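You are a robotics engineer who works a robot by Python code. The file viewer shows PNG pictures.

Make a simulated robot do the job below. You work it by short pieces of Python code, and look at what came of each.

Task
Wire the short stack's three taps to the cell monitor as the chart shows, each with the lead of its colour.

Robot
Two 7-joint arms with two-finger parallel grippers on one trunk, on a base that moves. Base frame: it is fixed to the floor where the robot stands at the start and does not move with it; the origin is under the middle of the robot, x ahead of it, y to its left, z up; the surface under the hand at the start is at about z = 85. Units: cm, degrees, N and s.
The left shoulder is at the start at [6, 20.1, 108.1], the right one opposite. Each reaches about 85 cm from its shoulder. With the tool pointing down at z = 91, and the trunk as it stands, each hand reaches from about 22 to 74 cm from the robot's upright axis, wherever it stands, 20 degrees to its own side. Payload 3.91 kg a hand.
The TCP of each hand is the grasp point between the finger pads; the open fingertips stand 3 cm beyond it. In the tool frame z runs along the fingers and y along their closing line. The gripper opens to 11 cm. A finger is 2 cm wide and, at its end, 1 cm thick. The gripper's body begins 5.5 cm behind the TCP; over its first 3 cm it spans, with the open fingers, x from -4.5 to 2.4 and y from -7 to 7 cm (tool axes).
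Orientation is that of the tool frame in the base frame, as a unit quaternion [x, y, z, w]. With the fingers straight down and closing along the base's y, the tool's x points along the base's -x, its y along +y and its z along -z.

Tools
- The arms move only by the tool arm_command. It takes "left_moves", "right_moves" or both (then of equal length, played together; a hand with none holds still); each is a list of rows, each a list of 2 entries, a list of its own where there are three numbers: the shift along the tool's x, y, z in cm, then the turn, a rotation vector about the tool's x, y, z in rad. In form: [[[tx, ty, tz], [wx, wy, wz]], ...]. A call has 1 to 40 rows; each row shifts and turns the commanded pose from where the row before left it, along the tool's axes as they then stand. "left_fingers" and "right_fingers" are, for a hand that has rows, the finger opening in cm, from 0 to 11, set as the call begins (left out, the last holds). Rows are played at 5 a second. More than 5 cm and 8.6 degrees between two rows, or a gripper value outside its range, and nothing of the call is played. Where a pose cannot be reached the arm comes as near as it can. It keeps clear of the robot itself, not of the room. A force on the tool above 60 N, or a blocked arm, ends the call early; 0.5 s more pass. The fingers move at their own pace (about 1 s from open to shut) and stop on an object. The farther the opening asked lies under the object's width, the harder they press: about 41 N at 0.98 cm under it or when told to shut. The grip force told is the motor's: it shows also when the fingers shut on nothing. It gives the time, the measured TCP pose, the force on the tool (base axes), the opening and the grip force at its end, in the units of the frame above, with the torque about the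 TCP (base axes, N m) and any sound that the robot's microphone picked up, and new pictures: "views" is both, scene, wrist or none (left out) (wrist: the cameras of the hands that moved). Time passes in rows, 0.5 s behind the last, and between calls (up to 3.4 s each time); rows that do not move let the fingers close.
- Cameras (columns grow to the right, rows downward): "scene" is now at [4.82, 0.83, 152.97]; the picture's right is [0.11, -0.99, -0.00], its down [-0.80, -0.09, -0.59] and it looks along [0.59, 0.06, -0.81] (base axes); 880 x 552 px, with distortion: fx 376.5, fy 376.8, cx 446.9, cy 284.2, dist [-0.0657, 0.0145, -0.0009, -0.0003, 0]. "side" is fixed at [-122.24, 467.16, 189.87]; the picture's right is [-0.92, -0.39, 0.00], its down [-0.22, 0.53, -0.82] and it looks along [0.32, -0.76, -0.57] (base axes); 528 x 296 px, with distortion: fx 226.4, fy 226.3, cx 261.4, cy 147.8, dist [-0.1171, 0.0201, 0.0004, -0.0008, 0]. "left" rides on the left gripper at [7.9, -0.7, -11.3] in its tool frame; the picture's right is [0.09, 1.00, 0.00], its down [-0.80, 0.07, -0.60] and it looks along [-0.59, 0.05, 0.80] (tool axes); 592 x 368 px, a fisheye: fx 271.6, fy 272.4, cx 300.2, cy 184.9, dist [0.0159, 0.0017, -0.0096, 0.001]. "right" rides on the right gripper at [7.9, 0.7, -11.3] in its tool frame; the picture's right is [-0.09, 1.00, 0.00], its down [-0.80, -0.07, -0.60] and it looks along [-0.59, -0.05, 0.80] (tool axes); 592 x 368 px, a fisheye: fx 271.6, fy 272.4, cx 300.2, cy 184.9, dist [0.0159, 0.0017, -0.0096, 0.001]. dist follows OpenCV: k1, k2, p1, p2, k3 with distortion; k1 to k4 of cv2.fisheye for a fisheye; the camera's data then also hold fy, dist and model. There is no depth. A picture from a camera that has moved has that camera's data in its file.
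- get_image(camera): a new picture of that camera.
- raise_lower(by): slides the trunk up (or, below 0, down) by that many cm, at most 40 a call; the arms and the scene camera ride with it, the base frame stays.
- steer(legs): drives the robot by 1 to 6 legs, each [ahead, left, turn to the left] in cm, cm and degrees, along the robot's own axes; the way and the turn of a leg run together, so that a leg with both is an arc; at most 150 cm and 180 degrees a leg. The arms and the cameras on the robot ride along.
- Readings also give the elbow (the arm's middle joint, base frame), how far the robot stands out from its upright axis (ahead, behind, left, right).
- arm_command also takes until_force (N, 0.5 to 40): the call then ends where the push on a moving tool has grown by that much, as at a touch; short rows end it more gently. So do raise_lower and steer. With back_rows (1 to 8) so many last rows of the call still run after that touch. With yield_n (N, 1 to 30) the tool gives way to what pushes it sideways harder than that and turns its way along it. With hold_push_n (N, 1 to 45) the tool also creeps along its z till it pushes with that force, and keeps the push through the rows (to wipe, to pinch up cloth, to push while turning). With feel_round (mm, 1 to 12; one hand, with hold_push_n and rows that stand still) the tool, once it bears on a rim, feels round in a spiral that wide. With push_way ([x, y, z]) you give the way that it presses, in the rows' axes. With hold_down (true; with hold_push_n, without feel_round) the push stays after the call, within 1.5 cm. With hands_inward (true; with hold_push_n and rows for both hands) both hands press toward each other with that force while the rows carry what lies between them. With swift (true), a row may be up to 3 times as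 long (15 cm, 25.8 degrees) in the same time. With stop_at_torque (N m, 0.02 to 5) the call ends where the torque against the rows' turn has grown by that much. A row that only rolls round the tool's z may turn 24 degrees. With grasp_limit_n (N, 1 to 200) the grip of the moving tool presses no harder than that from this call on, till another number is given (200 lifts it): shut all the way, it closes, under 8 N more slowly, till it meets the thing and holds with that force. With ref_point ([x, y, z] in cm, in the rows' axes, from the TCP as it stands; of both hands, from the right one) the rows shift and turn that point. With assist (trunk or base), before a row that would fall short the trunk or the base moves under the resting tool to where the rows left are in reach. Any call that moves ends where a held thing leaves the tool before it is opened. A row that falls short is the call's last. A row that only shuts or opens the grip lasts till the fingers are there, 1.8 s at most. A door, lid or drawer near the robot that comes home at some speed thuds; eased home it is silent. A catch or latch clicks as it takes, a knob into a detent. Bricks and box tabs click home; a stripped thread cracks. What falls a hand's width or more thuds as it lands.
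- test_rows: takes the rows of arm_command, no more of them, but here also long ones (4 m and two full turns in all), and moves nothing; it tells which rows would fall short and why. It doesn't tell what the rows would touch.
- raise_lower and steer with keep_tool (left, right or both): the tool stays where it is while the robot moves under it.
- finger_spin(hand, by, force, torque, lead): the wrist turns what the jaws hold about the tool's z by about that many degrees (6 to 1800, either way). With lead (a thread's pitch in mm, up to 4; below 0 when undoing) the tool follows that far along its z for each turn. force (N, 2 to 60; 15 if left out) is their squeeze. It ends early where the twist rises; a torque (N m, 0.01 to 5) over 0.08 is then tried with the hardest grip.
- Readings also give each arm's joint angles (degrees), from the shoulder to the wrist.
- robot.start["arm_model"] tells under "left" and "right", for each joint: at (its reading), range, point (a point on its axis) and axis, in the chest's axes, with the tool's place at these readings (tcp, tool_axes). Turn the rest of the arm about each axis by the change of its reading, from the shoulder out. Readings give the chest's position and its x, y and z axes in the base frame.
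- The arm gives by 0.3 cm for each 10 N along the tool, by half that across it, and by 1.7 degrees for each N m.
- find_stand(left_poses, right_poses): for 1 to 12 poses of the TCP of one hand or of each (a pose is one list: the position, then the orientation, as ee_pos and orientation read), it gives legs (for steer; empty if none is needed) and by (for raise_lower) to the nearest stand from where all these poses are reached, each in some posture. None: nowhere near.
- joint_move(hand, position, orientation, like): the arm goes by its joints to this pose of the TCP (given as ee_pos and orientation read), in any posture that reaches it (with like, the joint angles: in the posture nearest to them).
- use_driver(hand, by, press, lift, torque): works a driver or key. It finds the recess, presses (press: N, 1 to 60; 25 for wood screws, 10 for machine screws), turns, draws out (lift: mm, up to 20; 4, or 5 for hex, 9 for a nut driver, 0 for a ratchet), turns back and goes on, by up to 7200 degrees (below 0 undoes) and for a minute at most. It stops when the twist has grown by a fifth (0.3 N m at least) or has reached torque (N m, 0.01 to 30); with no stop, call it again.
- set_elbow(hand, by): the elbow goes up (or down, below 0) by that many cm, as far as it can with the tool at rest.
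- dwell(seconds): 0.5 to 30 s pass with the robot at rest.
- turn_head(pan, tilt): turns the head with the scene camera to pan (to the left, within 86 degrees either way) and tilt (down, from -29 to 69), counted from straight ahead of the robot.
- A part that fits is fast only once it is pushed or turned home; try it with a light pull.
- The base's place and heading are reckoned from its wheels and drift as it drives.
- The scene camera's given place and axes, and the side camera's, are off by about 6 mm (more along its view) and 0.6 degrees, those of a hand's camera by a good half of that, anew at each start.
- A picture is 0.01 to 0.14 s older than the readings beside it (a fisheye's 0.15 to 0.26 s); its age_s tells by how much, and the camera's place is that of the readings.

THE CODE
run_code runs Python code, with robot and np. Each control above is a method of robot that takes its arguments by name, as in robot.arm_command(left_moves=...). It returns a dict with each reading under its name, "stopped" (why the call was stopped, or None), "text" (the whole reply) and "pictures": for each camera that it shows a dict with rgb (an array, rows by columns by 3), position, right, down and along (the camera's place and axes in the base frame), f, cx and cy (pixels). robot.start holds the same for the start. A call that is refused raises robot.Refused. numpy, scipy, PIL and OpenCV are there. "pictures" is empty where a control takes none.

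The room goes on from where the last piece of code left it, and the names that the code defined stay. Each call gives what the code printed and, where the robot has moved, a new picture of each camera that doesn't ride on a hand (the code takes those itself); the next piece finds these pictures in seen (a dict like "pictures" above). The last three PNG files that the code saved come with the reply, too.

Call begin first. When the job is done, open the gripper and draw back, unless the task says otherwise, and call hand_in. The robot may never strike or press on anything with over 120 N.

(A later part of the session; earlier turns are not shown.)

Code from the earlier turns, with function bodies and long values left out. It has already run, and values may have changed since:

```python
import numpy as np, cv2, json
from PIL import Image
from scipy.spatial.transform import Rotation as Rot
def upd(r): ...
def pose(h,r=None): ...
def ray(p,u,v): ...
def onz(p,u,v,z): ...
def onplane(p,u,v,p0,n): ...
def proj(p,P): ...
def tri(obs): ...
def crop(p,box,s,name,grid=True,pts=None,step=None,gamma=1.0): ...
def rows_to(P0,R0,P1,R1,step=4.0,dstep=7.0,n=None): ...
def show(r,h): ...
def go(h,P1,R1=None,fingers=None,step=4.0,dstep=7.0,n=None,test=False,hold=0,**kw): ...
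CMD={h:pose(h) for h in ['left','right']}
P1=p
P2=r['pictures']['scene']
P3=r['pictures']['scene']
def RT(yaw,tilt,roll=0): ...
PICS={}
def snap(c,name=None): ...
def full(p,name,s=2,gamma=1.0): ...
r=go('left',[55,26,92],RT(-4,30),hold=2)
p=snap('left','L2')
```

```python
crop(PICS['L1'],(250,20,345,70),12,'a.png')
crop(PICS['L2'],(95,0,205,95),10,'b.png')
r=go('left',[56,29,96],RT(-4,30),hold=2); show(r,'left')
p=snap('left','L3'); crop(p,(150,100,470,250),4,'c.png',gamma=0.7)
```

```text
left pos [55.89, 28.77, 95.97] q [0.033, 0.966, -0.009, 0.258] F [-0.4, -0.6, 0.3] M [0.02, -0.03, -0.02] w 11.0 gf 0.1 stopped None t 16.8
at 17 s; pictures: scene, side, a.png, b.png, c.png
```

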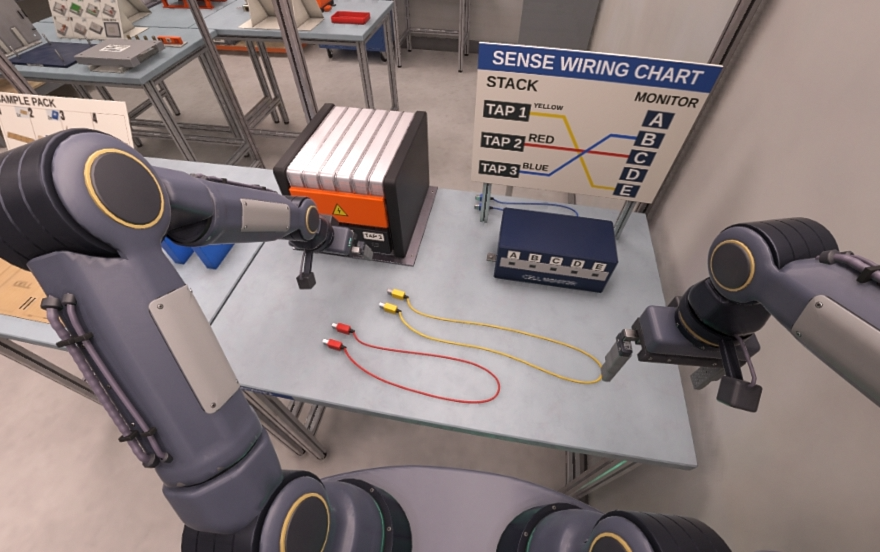

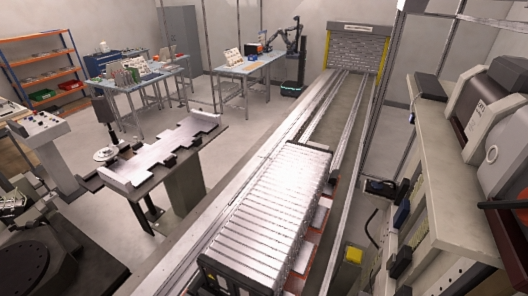

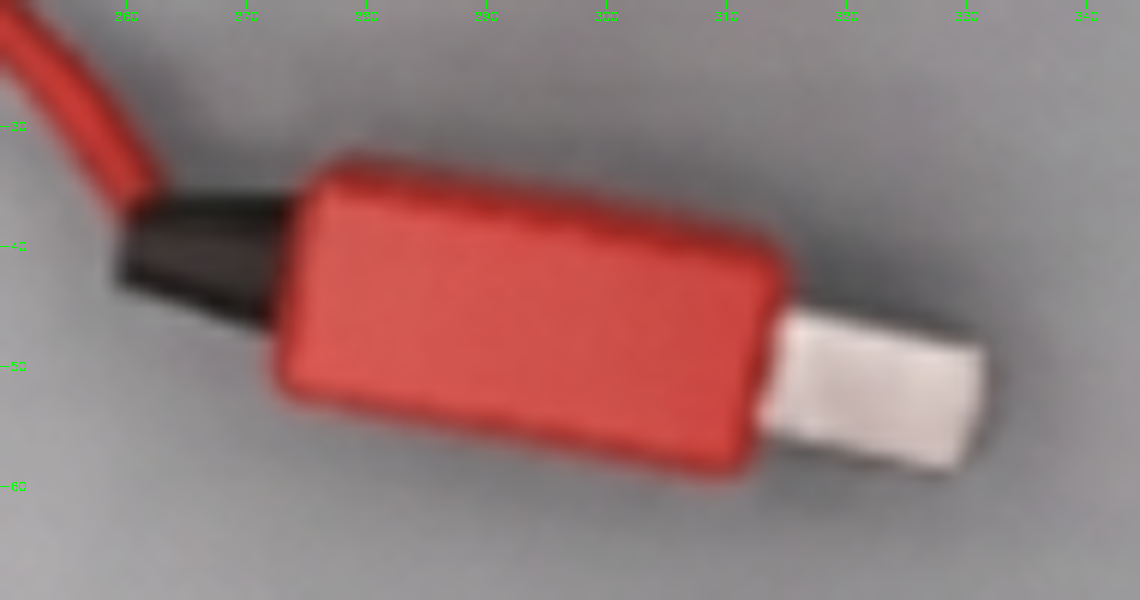

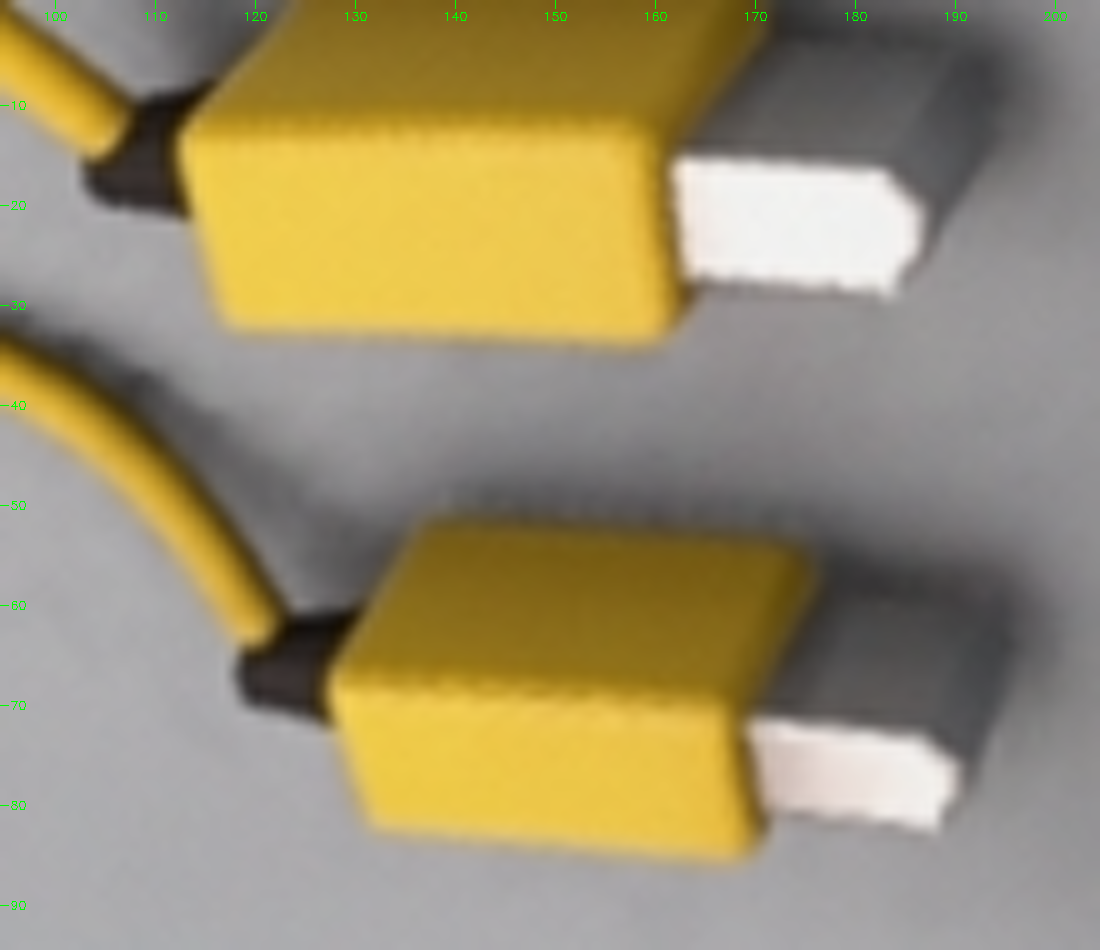

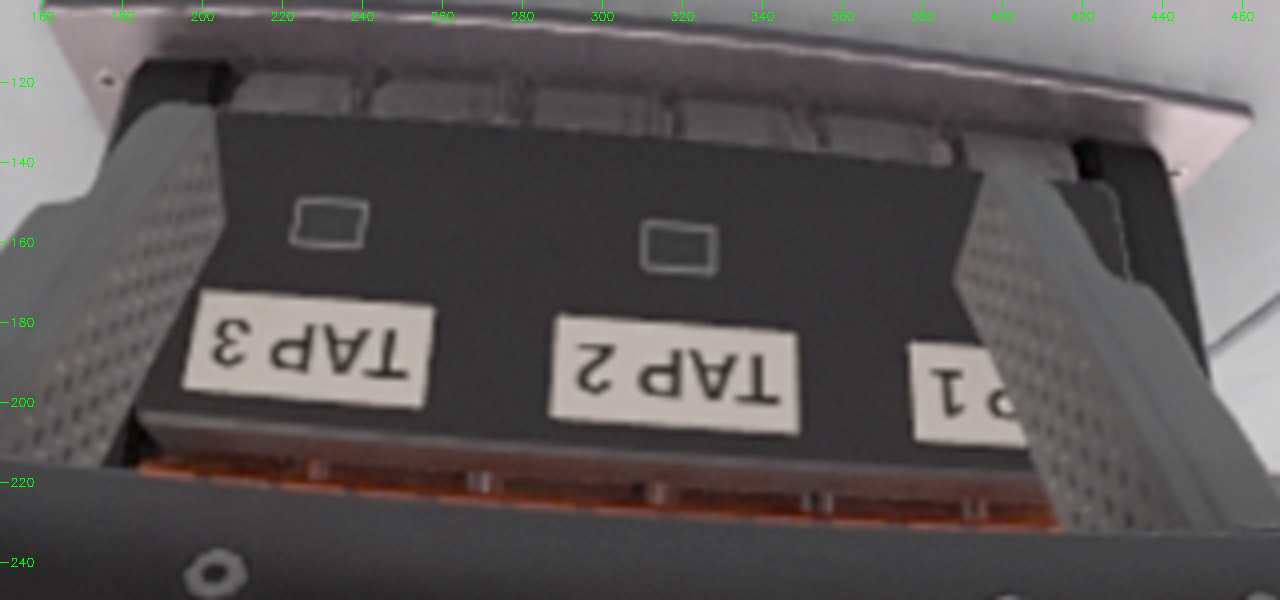

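```python
L1,L2,L3=PICS['L1'],PICS['L2'],PICS['L3']
crop(L2,(245,190,375,230),9,'a.png',gamma=0.7)
crop(L3,(210,140,340,180),9,'b.png',gamma=0.7)
crop(L1,(150,100,230,190),9,'c.png')
print(L1['position'],L2['position'],L3['position'])
print(tri([(L2,263.7,209.2),(L3,231.5,155)]))
print(tri([(L2,354.5,215),(L3,319.2,161)]))
```

```text
[ 40.1   26.59 106.16] [42.28 26.06 98.01] [ 43.27  28.97 102.03]
(array([61.63, 23.16, 91.67]), [np.float64(0.024859966838577694), np.float64(0.02485996683856298)])
(array([62.08, 30.12, 91.68]), [np.float64(0.019447504289623427), np.float64(0.019447504289618375)])
at 17 s; pictures: a.png, b.png, c.png
```

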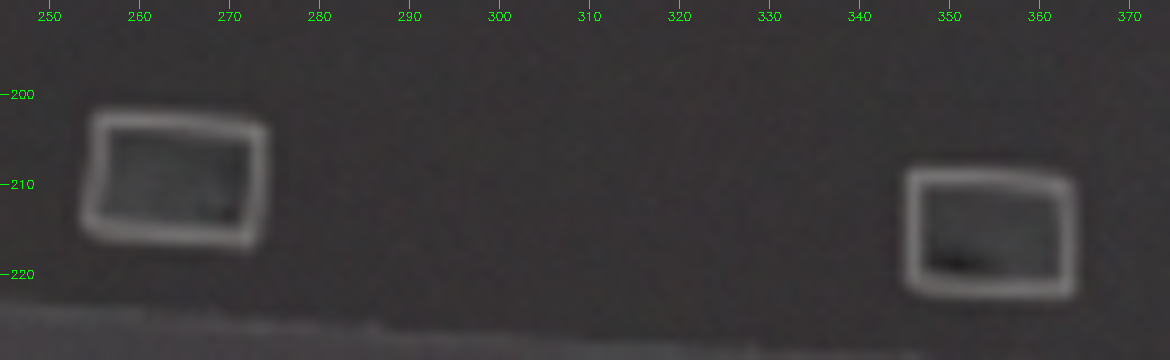

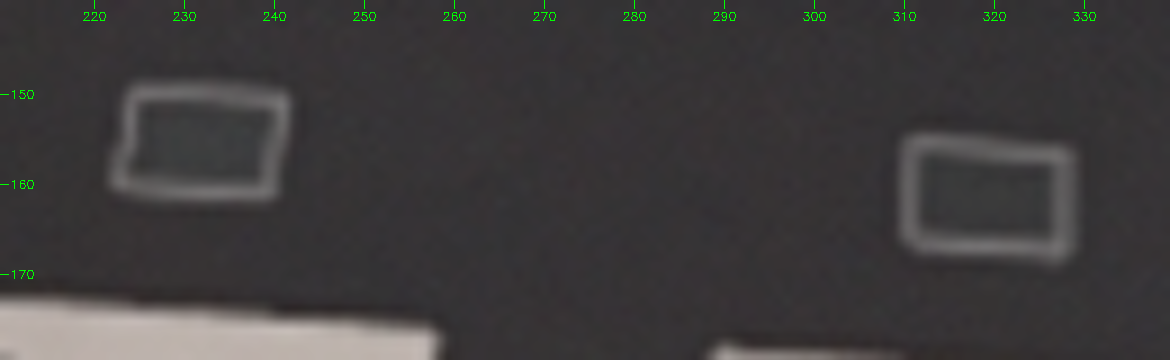

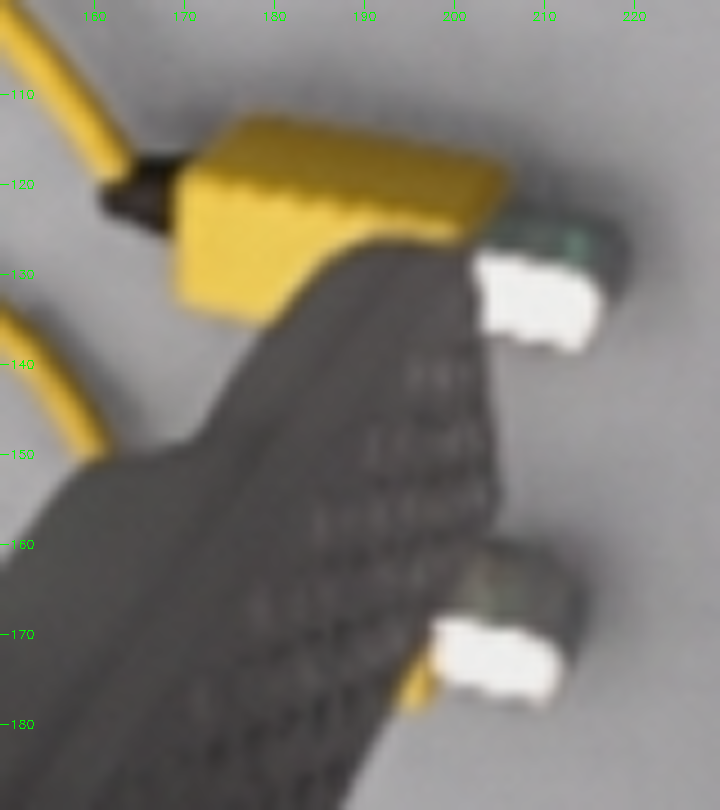

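```python
U=np.array([np.cos(np.radians(-4)),np.sin(np.radians(-4)),0]); V=np.array([-U[1],U[0],0]); Z=np.array([0,0,1.])
c=[62.08,30.12,91.68]
for uv in [(346,208.7),(363.5,210),(363,222),(346,221.3)]:
    X=onplane(L2,*uv,c,U); print(X,(X-c)@V,(X-c)@Z)
# yellow plug 2 (nearer robot): shell top corners
print('shell top',tri([(L1,202,127.7),(L2,161.7,15.2)]),tri([(L1,203,136.3),(L2,163,27)]),tri([(L1,213.5,138.7),(L2,183.7,28.8)]))
print('body top',tri([(L1,169,119),(L2,112.3,12.5)]),tri([(L1,169.2,133.3),(L2,116.8,32.2)]))
print('y1 shell',tri([(L1,198,168.3),(L2,169.3,71.3)]),tri([(L1,209.7,177.7),(L2,188.2,82.7)]))
zt=86.7
for uv in [(127.3,67),(131.5,82.3),(170.5,85.5),(167.5,69.5)]: print('top',onz(L2,*uv,zt))
a=onz(L2,127.3,67,zt); b=onz(L2,167.5,69.5,zt); d=(b-a)/np.linalg.norm(b-a); n=np.cross(d,Z)
for uv in [(136.5,51.3),(174,54)]: print('bot',onplane(L2,*uv,a,n))
for uv in [(169.3,71.3),(186.5,73),(188.2,82.7),(170.8,80.7)]: print('shelltop',onz(L2,*uv,zt-0.25))
a=onz(L2,169.3,71.3,zt-0.25)
for uv in [(177,57.5),(193,59)]: print('shellbot',onplane(L2,*uv,a,n))
for uv in [(275.5,34),(272,52.5),(311.5,59.5),(315,41),(315,45.3),(331.5,48.5),(329,58.5),(312.5,55),(259.5,40)]: print('red',onz(L1,*uv,zt))
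```

```text
[62.03 29.46 91.2 ] -0.6588006531044028 -0.4829183003164417
[62.13 30.88 91.22] 0.7612391990317553 -0.45720014381143415
[62.13 30.8  92.2 ] 0.6847733429900629 0.522433659022866
[62.03 29.45 92.21] -0.6732417201737246 0.5312401177162798
shell top (array([49.29, 18.14, 85.4 ]), [np.float64(0.10991273541614634), np.float64(0.10991273541616213)]) (array([49.83, 18.28, 85.91]), [np.float64(0.15839346685880024), np.float64(0.1583934668588089)]) (array([50.72, 18.85, 84.85]), [np.float64(0.05601360669168556), np.float64(0.05601360669170048)])
body top (array([48.24, 15.26, 85.65]), [np.float64(0.09979256531363966), np.float64(0.09979256531362335)]) (array([49.53, 15.07, 85.84]), [np.float64(0.09716263774906211), np.float64(0.09716263774907785)])
y1 shell (array([53.68, 16.92, 85.23]), [np.float64(0.032234350757617034), np.float64(0.03223435075761642)]) (array([54.63, 18.06, 85.47]), [np.float64(0.012119602179846572), np.float64(0.01211960217983782)])
top [51.57 15.22 86.7 ]
top [52.91 14.82 86.7 ]
top [53.56 17.56 86.7 ]
top [52.19 17.89 86.7 ]
bot [51.57 15.21 85.23]
bot [52.17 17.82 85.29]
shelltop [52.57 17.77 86.45]
shelltop [52.83 18.86 86.45]
shelltop [53.67 18.69 86.45]
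shelltop [53.38 17.56 86.45]
shellbot [52.59 17.85 85.16]
shellbot [52.83 18.9  85.17]
red [41.7  24.84 86.7 ]
red [43.02 24.59 86.7 ]
red [43.51 27.35 86.7 ]
red [42.16 27.55 86.7 ]
red [42.47 27.56 86.7 ]
red [42.65 28.71 86.7 ]
red [43.38 28.58 86.7 ]
red [43.18 27.41 86.7 ]
red [42.11 23.73 86.7 ]
at 17 s; pictures: none, as the robot has not moved
```

```python
r=go('left',[46,32,102],RT(-4,20))
print(go('left',[41,31,92],RT(-94,40),test=True)['text'])
r=go('left',[41,32,100],RT(-94,40)); show(r,'left')
r=go('left',[41,29,91],RT(-94,40),hold=2); show(r,'left')
p=snap('left','L4'); full(p,'a.png')
print(go('right',[53,-17,95],RT(-4,30),test=True)['text'])
r=go('right',[45,-20,105],RT(-4,20))
r=go('right',[53,-17,94],RT(-4,30),hold=2); show(r,'right')
p=snap('right','R1'); full(p,'b.png')
```

```text
every row is in reach
left pos [40.99, 32.05, 100.23] q [0.687, 0.641, -0.251, 0.233] F [0.7, 0.6, -0.5] M [0.01, 0.0, 0.0] w 11.0 gf 0.1 stopped None t 21.6
left pos [41.09, 28.88, 91.12] q [0.687, 0.641, -0.252, 0.233] F [1.0, -0.6, 0.0] M [0.02, -0.01, 0.0] w 11.0 gf 0.0 stopped None t 22.6
every row is in reach
right pos [52.65, -16.94, 94.0] q [0.034, 0.966, -0.008, 0.258] F [0.5, 0.1, -0.3] M [0.01, 0.02, 0.01] w 11.01 gf 0.1 stopped None t 26.2
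at 26 s; pictures: scene, side, a.png, b.png
```

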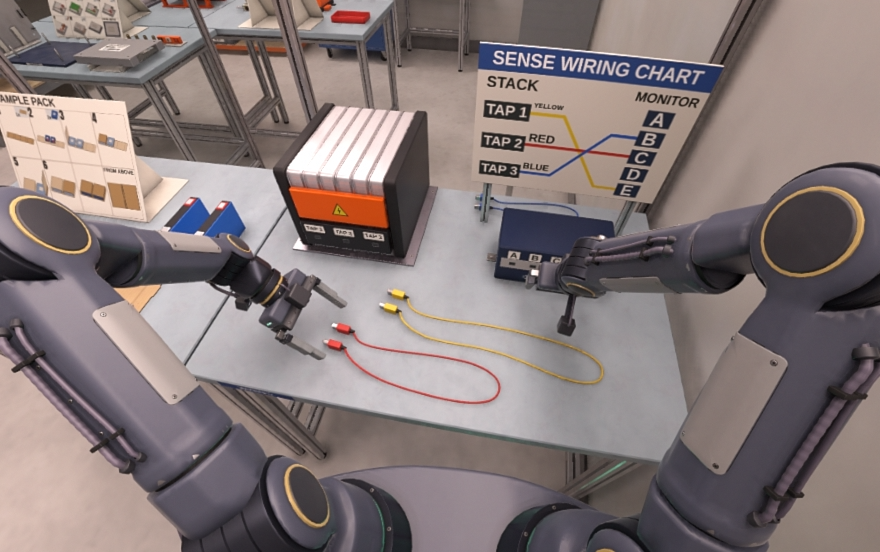

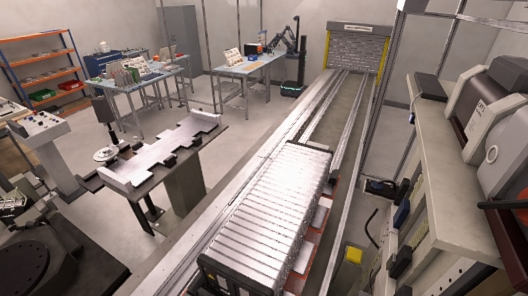

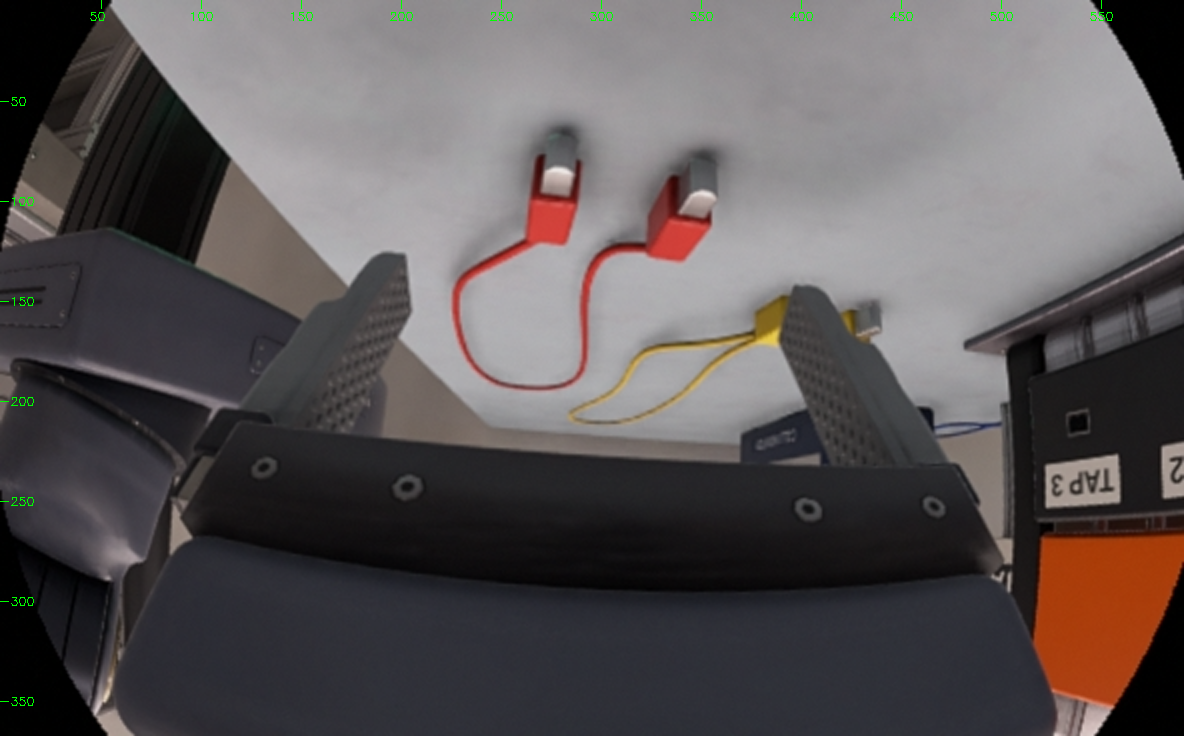

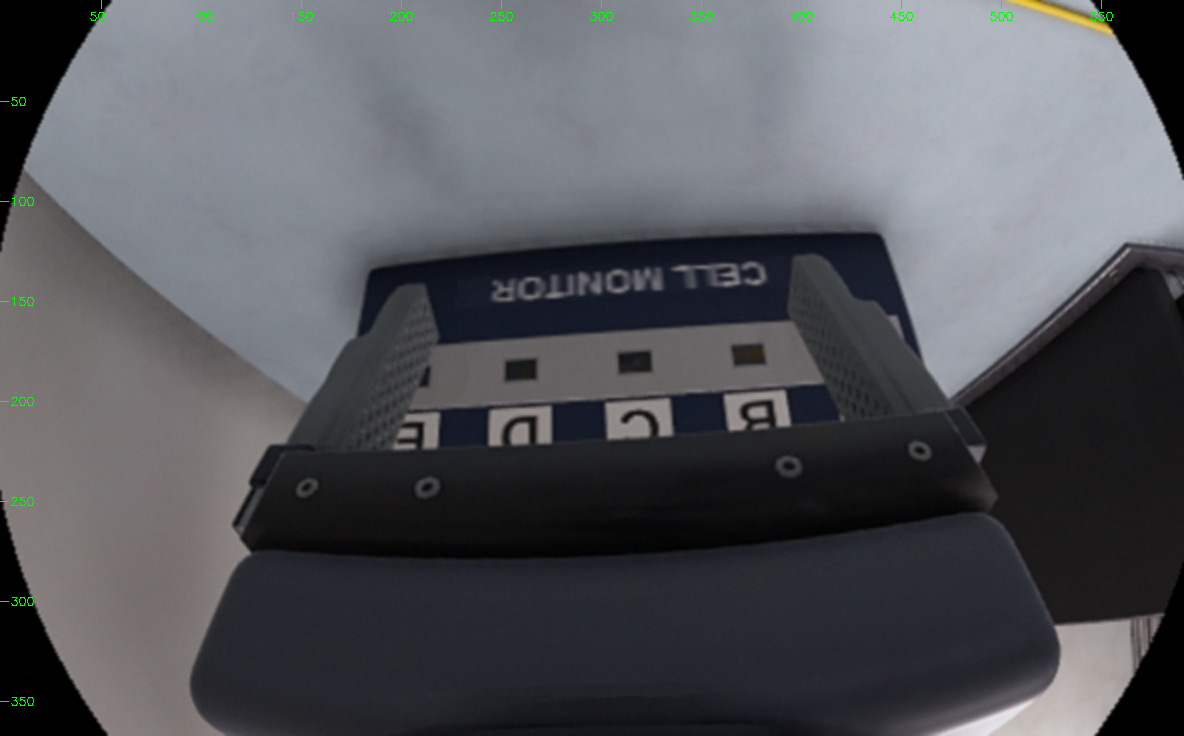

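```python
L4=PICS['L4'];R1=PICS['R1']
crop(L4,(255,55,370,135),10,'a.png')
crop(R1,(240,160,395,200),8,'b.png',gamma=0.7)
print(L4['position'])
```

```text
[41.09 42.25 94.72]
at 26 s; pictures: a.png, b.png
```

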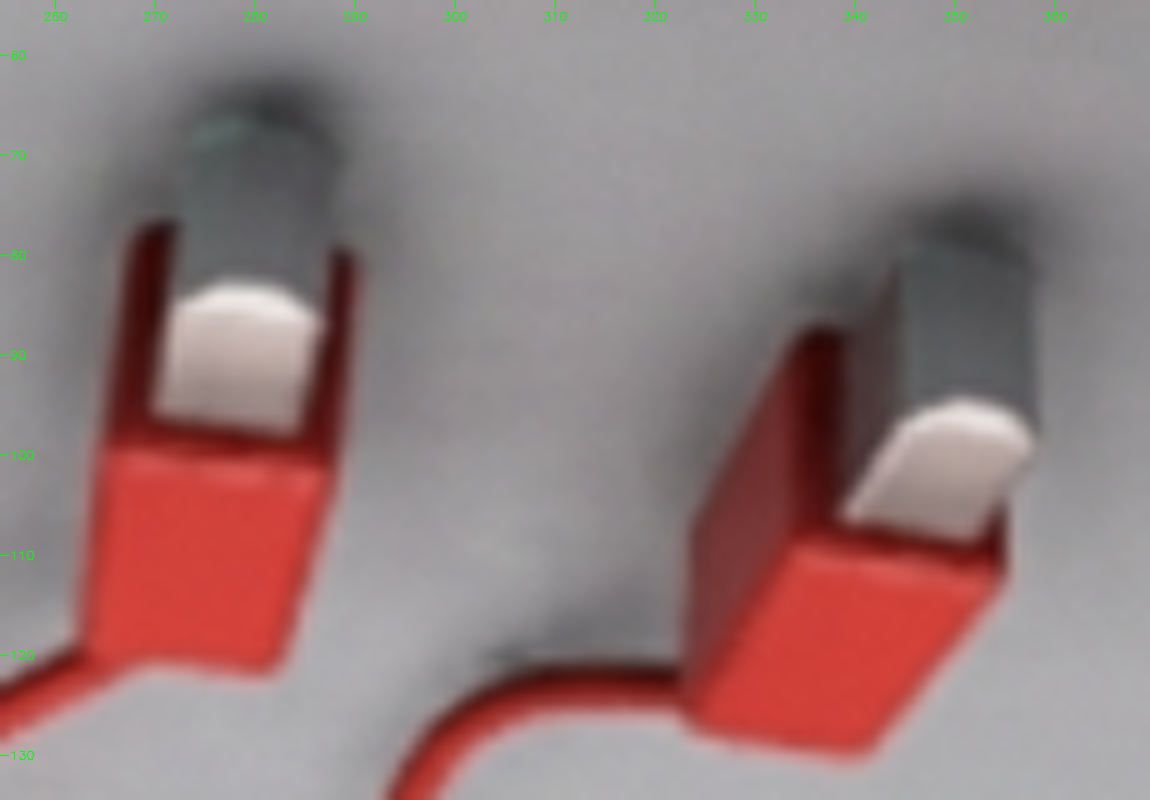

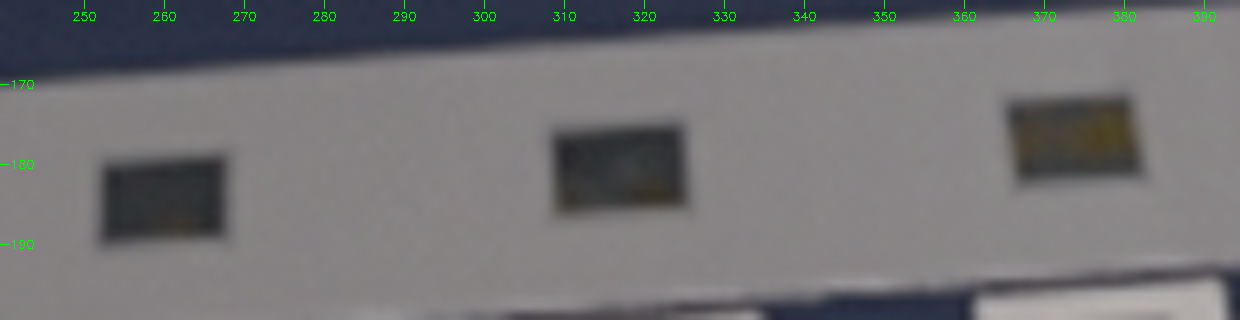

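```python
prs=[((333.5,108),(315,41)),((355,111),(311.5,59.5)),((341,130.5),(272,52.5)),((323,127.5),(275.5,34)),((338.5,106.5),(315,45.3)),((352,108.7),(312.5,55)),((357.7,99),(329,58.5)),((344.7,96.5),(331.5,48.5))]
T=[]
for a,b in prs:
    X,e=tri([(L4,*a),(L1,*b)]); T.append(X); print(X,np.round(e,2))
ax=(T[0]-T[3])/np.linalg.norm(T[0]-T[3])
print('bodybottom',onplane(L4,335,87,T[0],ax),'shellbottom',onplane(L4,344.5,80.5,T[7],ax))
r=go('left',[42,40,97],RT(-94,20),fingers=0)
r=go('left',[48,40,92],RT(-94,0),hold=2); show(r,'left')
r=go('left',[48,40,86],step=0.2,until_force=3); show(r,'left')
r=upd(robot.dwell(seconds=0.5)); show(r,'left')
p=snap('left','L5'); full(p,'a.png')
```

```text
[42.4  27.58 86.24] [0.18 0.18]
[43.78 27.39 86.21] [0.19 0.19]
[43.27 24.56 86.3 ] [0.19 0.19]
[41.94 24.81 86.29] [0.2 0.2]
[42.72 27.6  86.12] [0.17 0.17]
[43.52 27.46 86.1 ] [0.24 0.24]
[43.69 28.66 86.11] [0.21 0.21]
[42.91 28.79 86.1 ] [0.19 0.19]
bodybottom [42.67 27.5  84.62] shellbottom [43.11 28.74 84.93]
left pos [47.9, 39.77, 92.09] q [0.732, 0.681, 0.0, 0.001] F [-0.2, 0.1, -0.2] M [0.02, 0.0, -0.03] w 0.01 gf 21.7 stopped None t 29.2
left pos [47.87, 39.78, 88.0] q [0.732, 0.682, 0.0, 0.001] F [0.7, 0.7, 0.7] M [-0.02, 0.01, 0.0] w 0.01 gf 22.4 stopped stopped in row 22 (left hand): the force on the tool changed by as much as was asked; the commanded pose now lies on the row's line, as far along as the tool got t 34.1
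left pos [47.87, 39.77, 88.01] q [0.732, 0.682, 0.0, 0.001] F [-0.1, 0.5, -0.1] M [0.0, -0.05, -0.04] w 0.01 gf 21.9 stopped None t 34.6
at 35 s; pictures: scene, side, a.png
```

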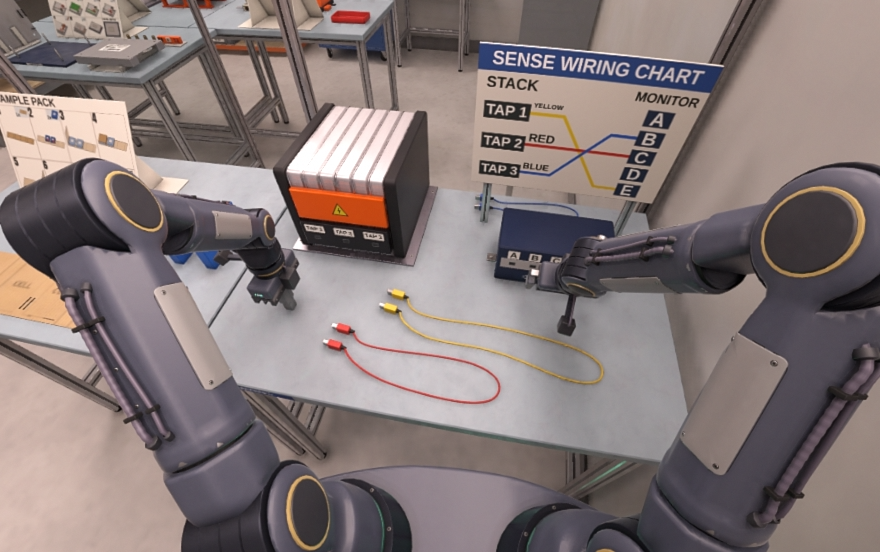

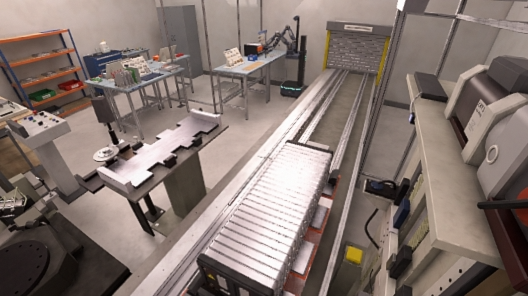

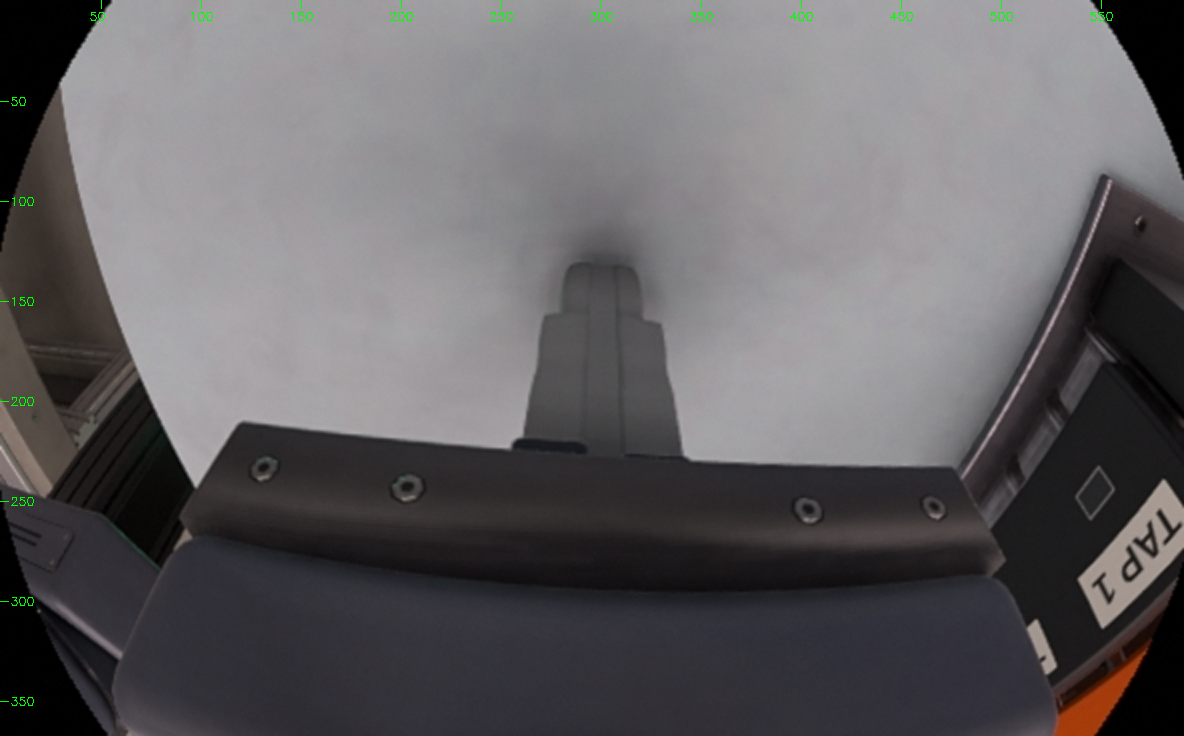

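```python
r=go('left',[46,34,98],RT(-94,0),fingers=11)
r=go('right',[42,-20,104],RT(-4,10))
r=upd(robot.raise_lower(by=6.4)); print(r['text'])
CMD={h:pose(h) for h in ['left','right']}
print(go('left',[38,25,97],RT(-125,35),test=True)['text'])
r=go('left',[38,25,97],RT(-125,35),hold=2); show(r,'left')
p=snap('left','L6'); full(p,'a.png',gamma=0.7)
r=go('left',[36,25,91.5],RT(-125,42),hold=2); show(r,'left')
p=snap('left','L7'); full(p,'b.png',gamma=0.7)
print(r['chest position'])
crop(snap('side'),(230,0,330,110),9,'side.png')
```

```text
clock: 38.6
left_ee_pos: [46.25, 34.08, 104.32]
left_orientation: [0.732, 0.682, -0.002, -0.001]
left_contact_force: [-0.1, 0.1, -0.3]
left_moment: [0.01, 0.0, -0.01]
left_grip_width: 10.99
left_grip_force: 0.1
left_joint angles: [9.1, 25.3, -5.5, 95.3, -20.8, 56.5, -96.8]
left_elbow: [20.23, 32.91, 142.2]
right_ee_pos: [41.95, -20.25, 110.32]
right_orientation: [0.037, 0.996, -0.003, 0.086]
right_contact_force: [-0.3, 0.4, -0.6]
right_moment: [-0.03, 0.0, 0.01]
right_grip_width: 11.01
right_grip_force: 0.1
right_joint angles: [-1.3, 12.3, 9.9, 112.6, -30.7, 53.0, 31.6]
right_elbow: [12.91, -31.15, 145.23]
trunk travel left (down, up): [-58.9, 0.1]
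robot x, y, heading: [0.26, 0.03, -0.1]
stands out: [53.4, 28.7, 44.4, 38.1]
chest position: [0.25, 0.03, 114.17]
chest axes: [[1.0, 0.0, -0.0018], [0.0, 1.0, -0.0003], [0.0018, 0.0003, 1.0]]
head pan, tilt: [6.0, 51.9]
every row is in reach
left pos [38.18, 25.26, 96.91] q [0.847, 0.442, -0.263, 0.136] F [-0.1, 0.4, -1.5] M [-0.03, 0.0, -0.03] w 10.99 gf 0.0 stopped None t 41.0
left pos [36.05, 25.08, 91.25] q [0.828, 0.432, -0.317, 0.164] F [1.0, 0.4, 0.0] M [0.03, 0.02, -0.01] w 10.99 gf 0.0 stopped None t 42.0
[0.24, 0.03, 114.18]
at 42 s; pictures: scene, side, a.png, b.png, side.png
```

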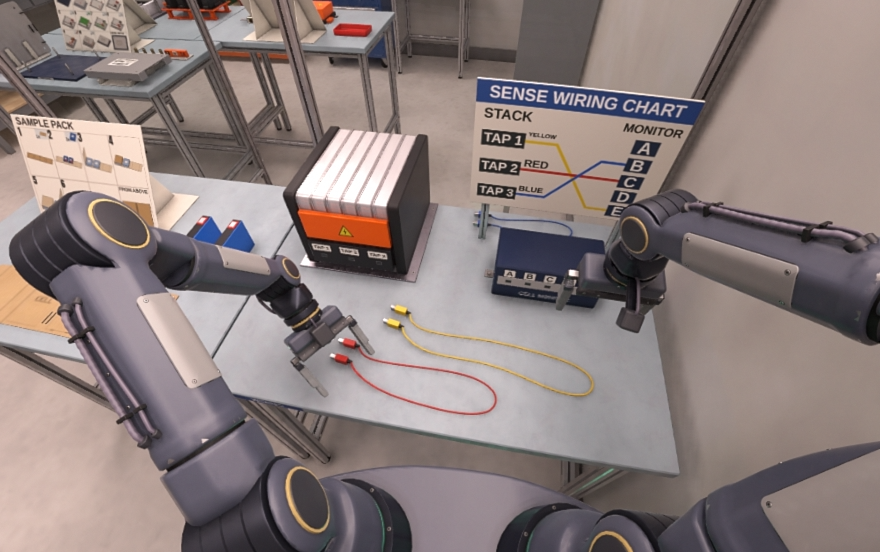

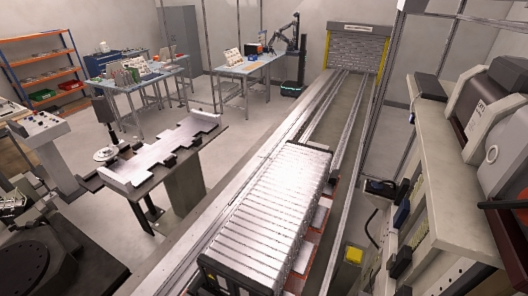

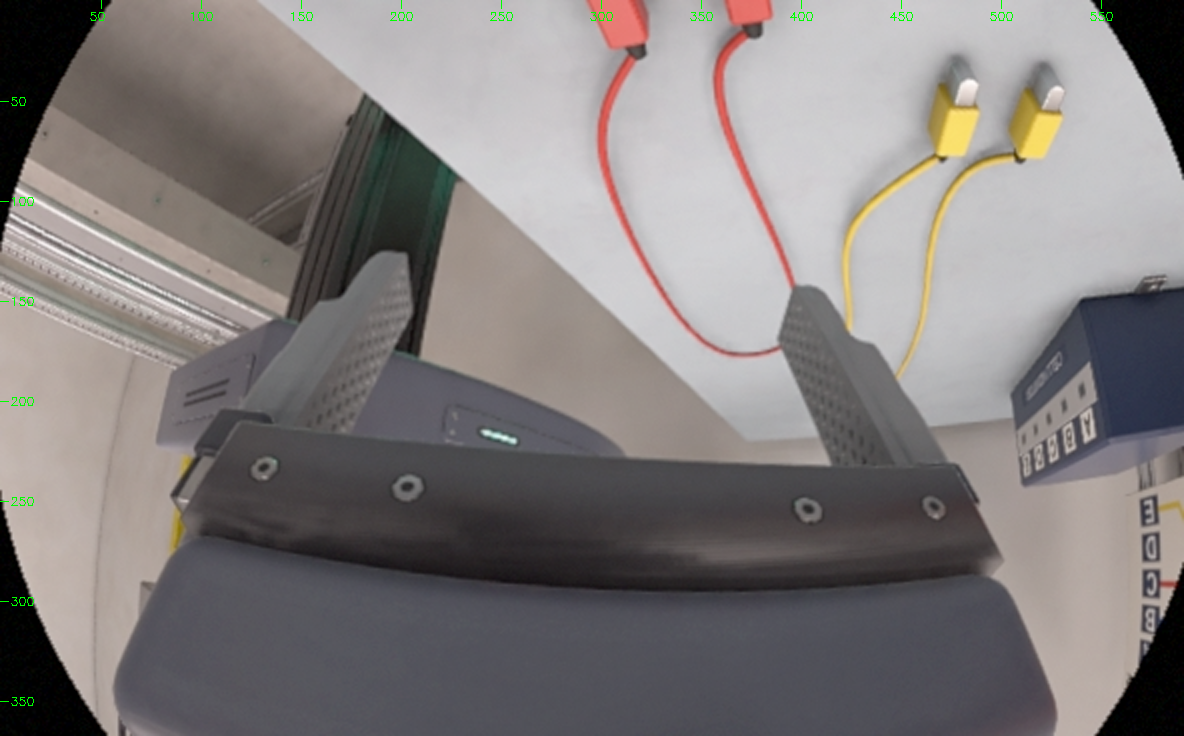

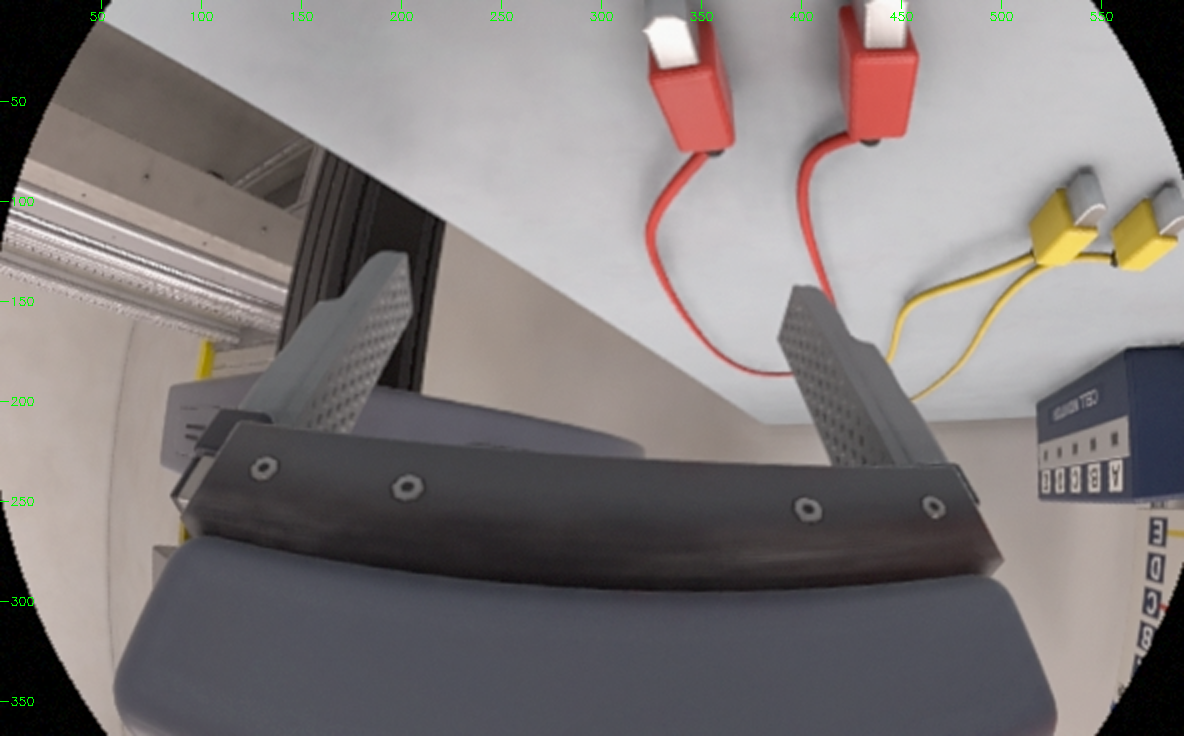

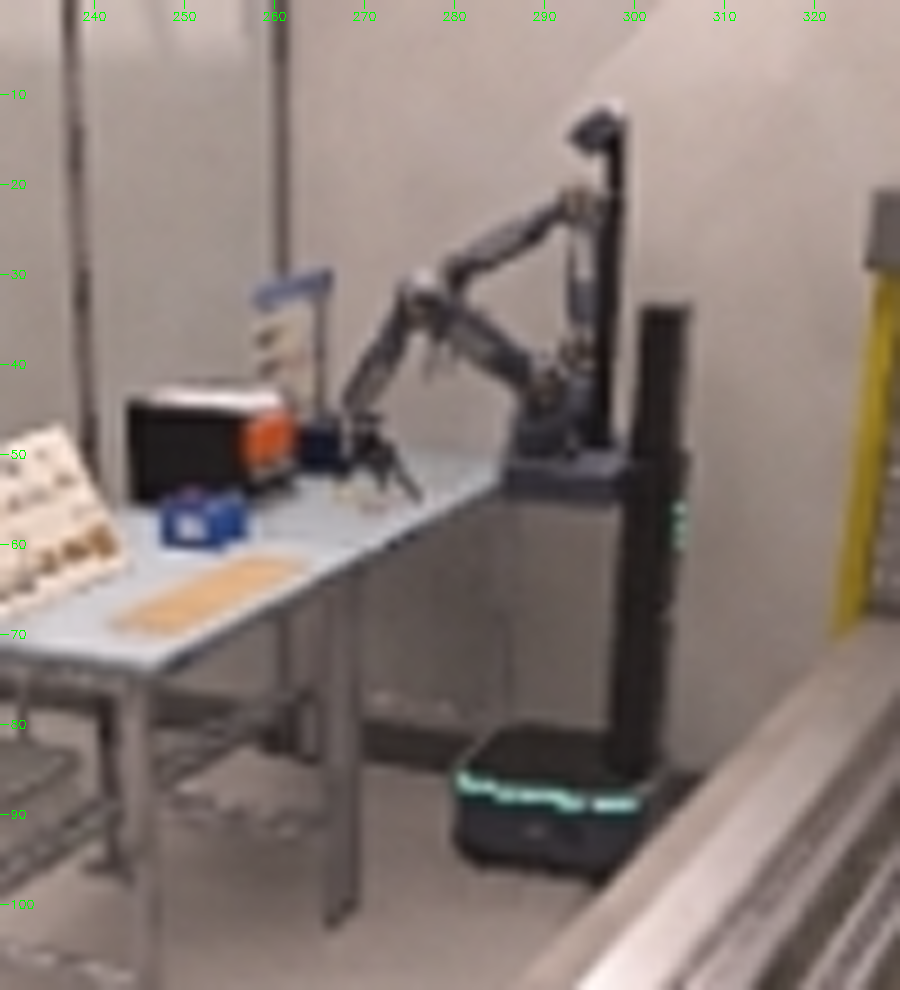

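```python
L6,L7=PICS['L6'],PICS['L7']
print(L6['position'],L7['position'])
crop(L6,(70,140,330,250),5,'a.png',gamma=0.6)
crop(L7,(70,170,330,250),5,'b.png',gamma=0.6)
e6=[(138,160),(198,175),(208,177),(230,184),(250,192),(270,202),(290,212),(311,228)]
e7=[(84,192),(125,187),(190,194),(208,196),(230,199),(250,203),(270,208),(290,214),(320,223)]
for z in [83,85,86,87,88]:
    print(z,[onz(L6,*a,z)[:2].round(1).tolist() for a in e6]); print('  ',[onz(L7,*a,z)[:2].round(1).tolist() for a in e7])
print(tri([(L6,85,185),(L7,84,192)]), tri([(L6,78,221),(L7,80,231)]))
```

```text
[ 44.76  36.14 101.81] [42.92 36.43 94.49]
83 [[-6.8, 15.5], [-1.0, 3.6], [0.2, 1.7], [1.6, -3.7], [2.1, -10.1], [1.3, -19.2], [0.3, -30.6], [-6.5, -56.5]]
   [[-97.7, 3.9], [-44.2, 2.5], [-26.8, -12.4], [-22.8, -16.4], [-18.9, -22.3], [-17.6, -30.3], [-18.2, -42.1], [-21.4, -60.5], [-29.8, -105.5]]
85 [[-1.3, 17.7], [3.9, 7.0], [4.9, 5.4], [6.2, 0.5], [6.6, -5.2], [6.0, -13.3], [5.1, -23.5], [-1.1, -46.7]]
   [[-73.2, 9.6], [-29.1, 8.4], [-14.7, -3.9], [-11.3, -7.2], [-8.2, -12.0], [-7.1, -18.7], [-7.5, -28.4], [-10.2, -43.6], [-17.2, -80.8]]
86 [[1.4, 18.8], [6.3, 8.8], [7.3, 7.2], [8.5, 2.7], [8.9, -2.7], [8.3, -10.4], [7.4, -20.0], [1.7, -41.8]]
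   [[-61.0, 12.4], [-21.5, 11.4], [-8.6, 0.4], [-5.6, -2.6], [-2.8, -6.9], [-1.8, -12.9], [-2.2, -21.6], [-4.6, -35.2], [-10.8, -68.5]]
87 [[4.2, 19.9], [8.7, 10.5], [9.7, 9.1], [10.8, 4.8], [11.2, -0.3], [10.6, -7.4], [9.8, -16.4], [4.4, -36.8]]
   [[-48.7, 15.2], [-13.9, 14.3], [-2.5, 4.6], [0.1, 2.0], [2.6, -1.8], [3.5, -7.1], [3.1, -14.7], [1.0, -26.7], [-4.5, -56.1]]
88 [[6.9, 21.0], [11.2, 12.2], [12.1, 10.9], [13.1, 6.9], [13.4, 2.2], [12.9, -4.5], [12.1, -12.9], [7.1, -31.9]]
   [[-36.5, 18.1], [-6.3, 17.3], [3.5, 8.9], [5.8, 6.6], [8.0, 3.3], [8.7, -1.3], [8.4, -7.9], [6.6, -18.3], [1.8, -43.8]]
(array([-14.59,  23.22,  89.8 ]), [np.float64(0.08835157707381247), np.float64(0.08835157707381536)]) (array([-13.57,  23.22,  97.35]), [np.float64(0.07876381944272648), np.float64(0.07876381944273417)])
at 42 s; pictures: a.png, b.png
```

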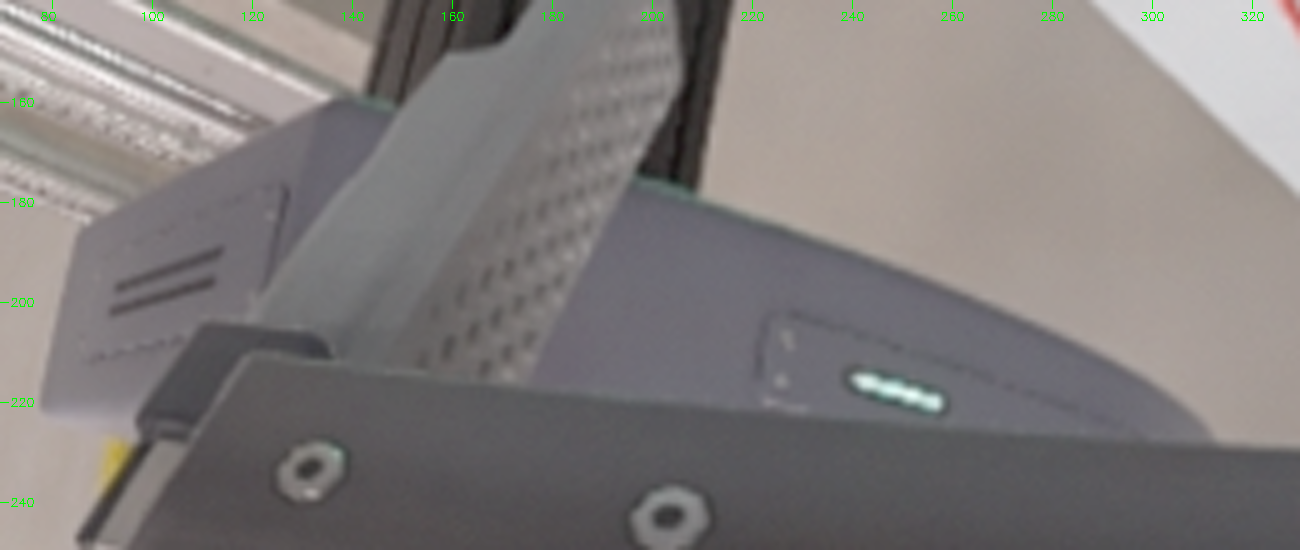

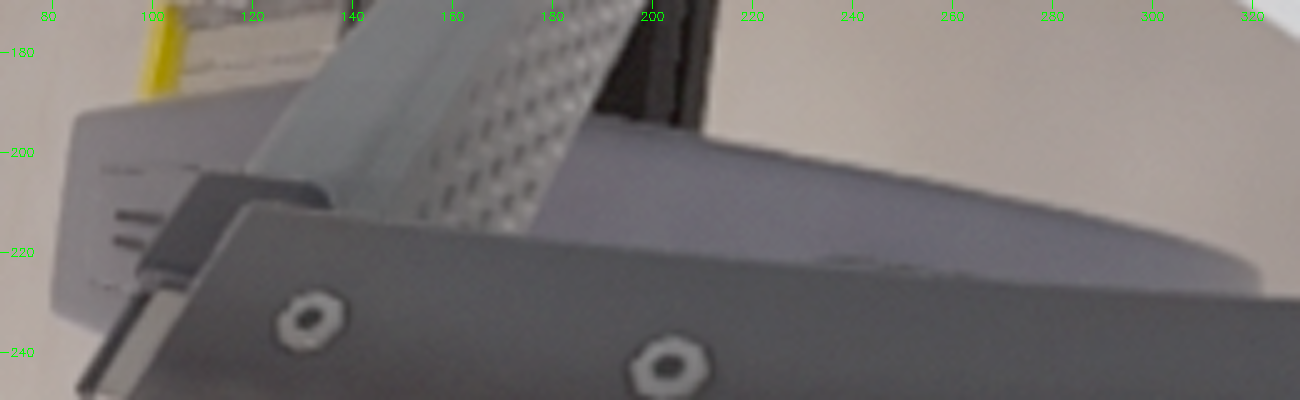

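```python
r=go('left',[38,28,104],RT(-110,25))
r=go('left',[32,30,122],RT(-94,0)); show(r,'left')
r=go('right',[29,-24,116],RT(-4,0)); show(r,'right'); print(r['chest position'],r['stands out'],r['left_elbow'],r['right_elbow'])
r=upd(robot.turn_head(pan=0,tilt=68)); p=r['pictures']['scene']; PICS['S5']=p; full(p,'a.png',s=1.5,gamma=0.8)
r=upd(robot.turn_head(pan=0,tilt=40)); p=r['pictures']['scene']; PICS['S6']=p; crop(p,(200,100,700,400),3,'b.png')
```

```text
left pos [32.11, 30.09, 122.01] q [0.73, 0.683, 0.002, 0.0] F [0.5, 0.6, -0.9] M [-0.03, -0.01, -0.01] w 10.99 gf 0.0 stopped None t 44.7
right pos [28.97, -23.85, 115.94] q [0.033, 0.999, 0.001, 0.003] F [0.4, -0.1, -0.5] M [0.01, 0.02, -0.01] w 11.01 gf 0.1 stopped None t 46.1
[0.15, 0.11, 114.26] [39.2, 28.7, 40.3, 38.1] [0.99, 30.37, 146.05] [-0.09, -31.39, 145.76]
at 49 s; pictures: scene, side, a.png, b.png
```

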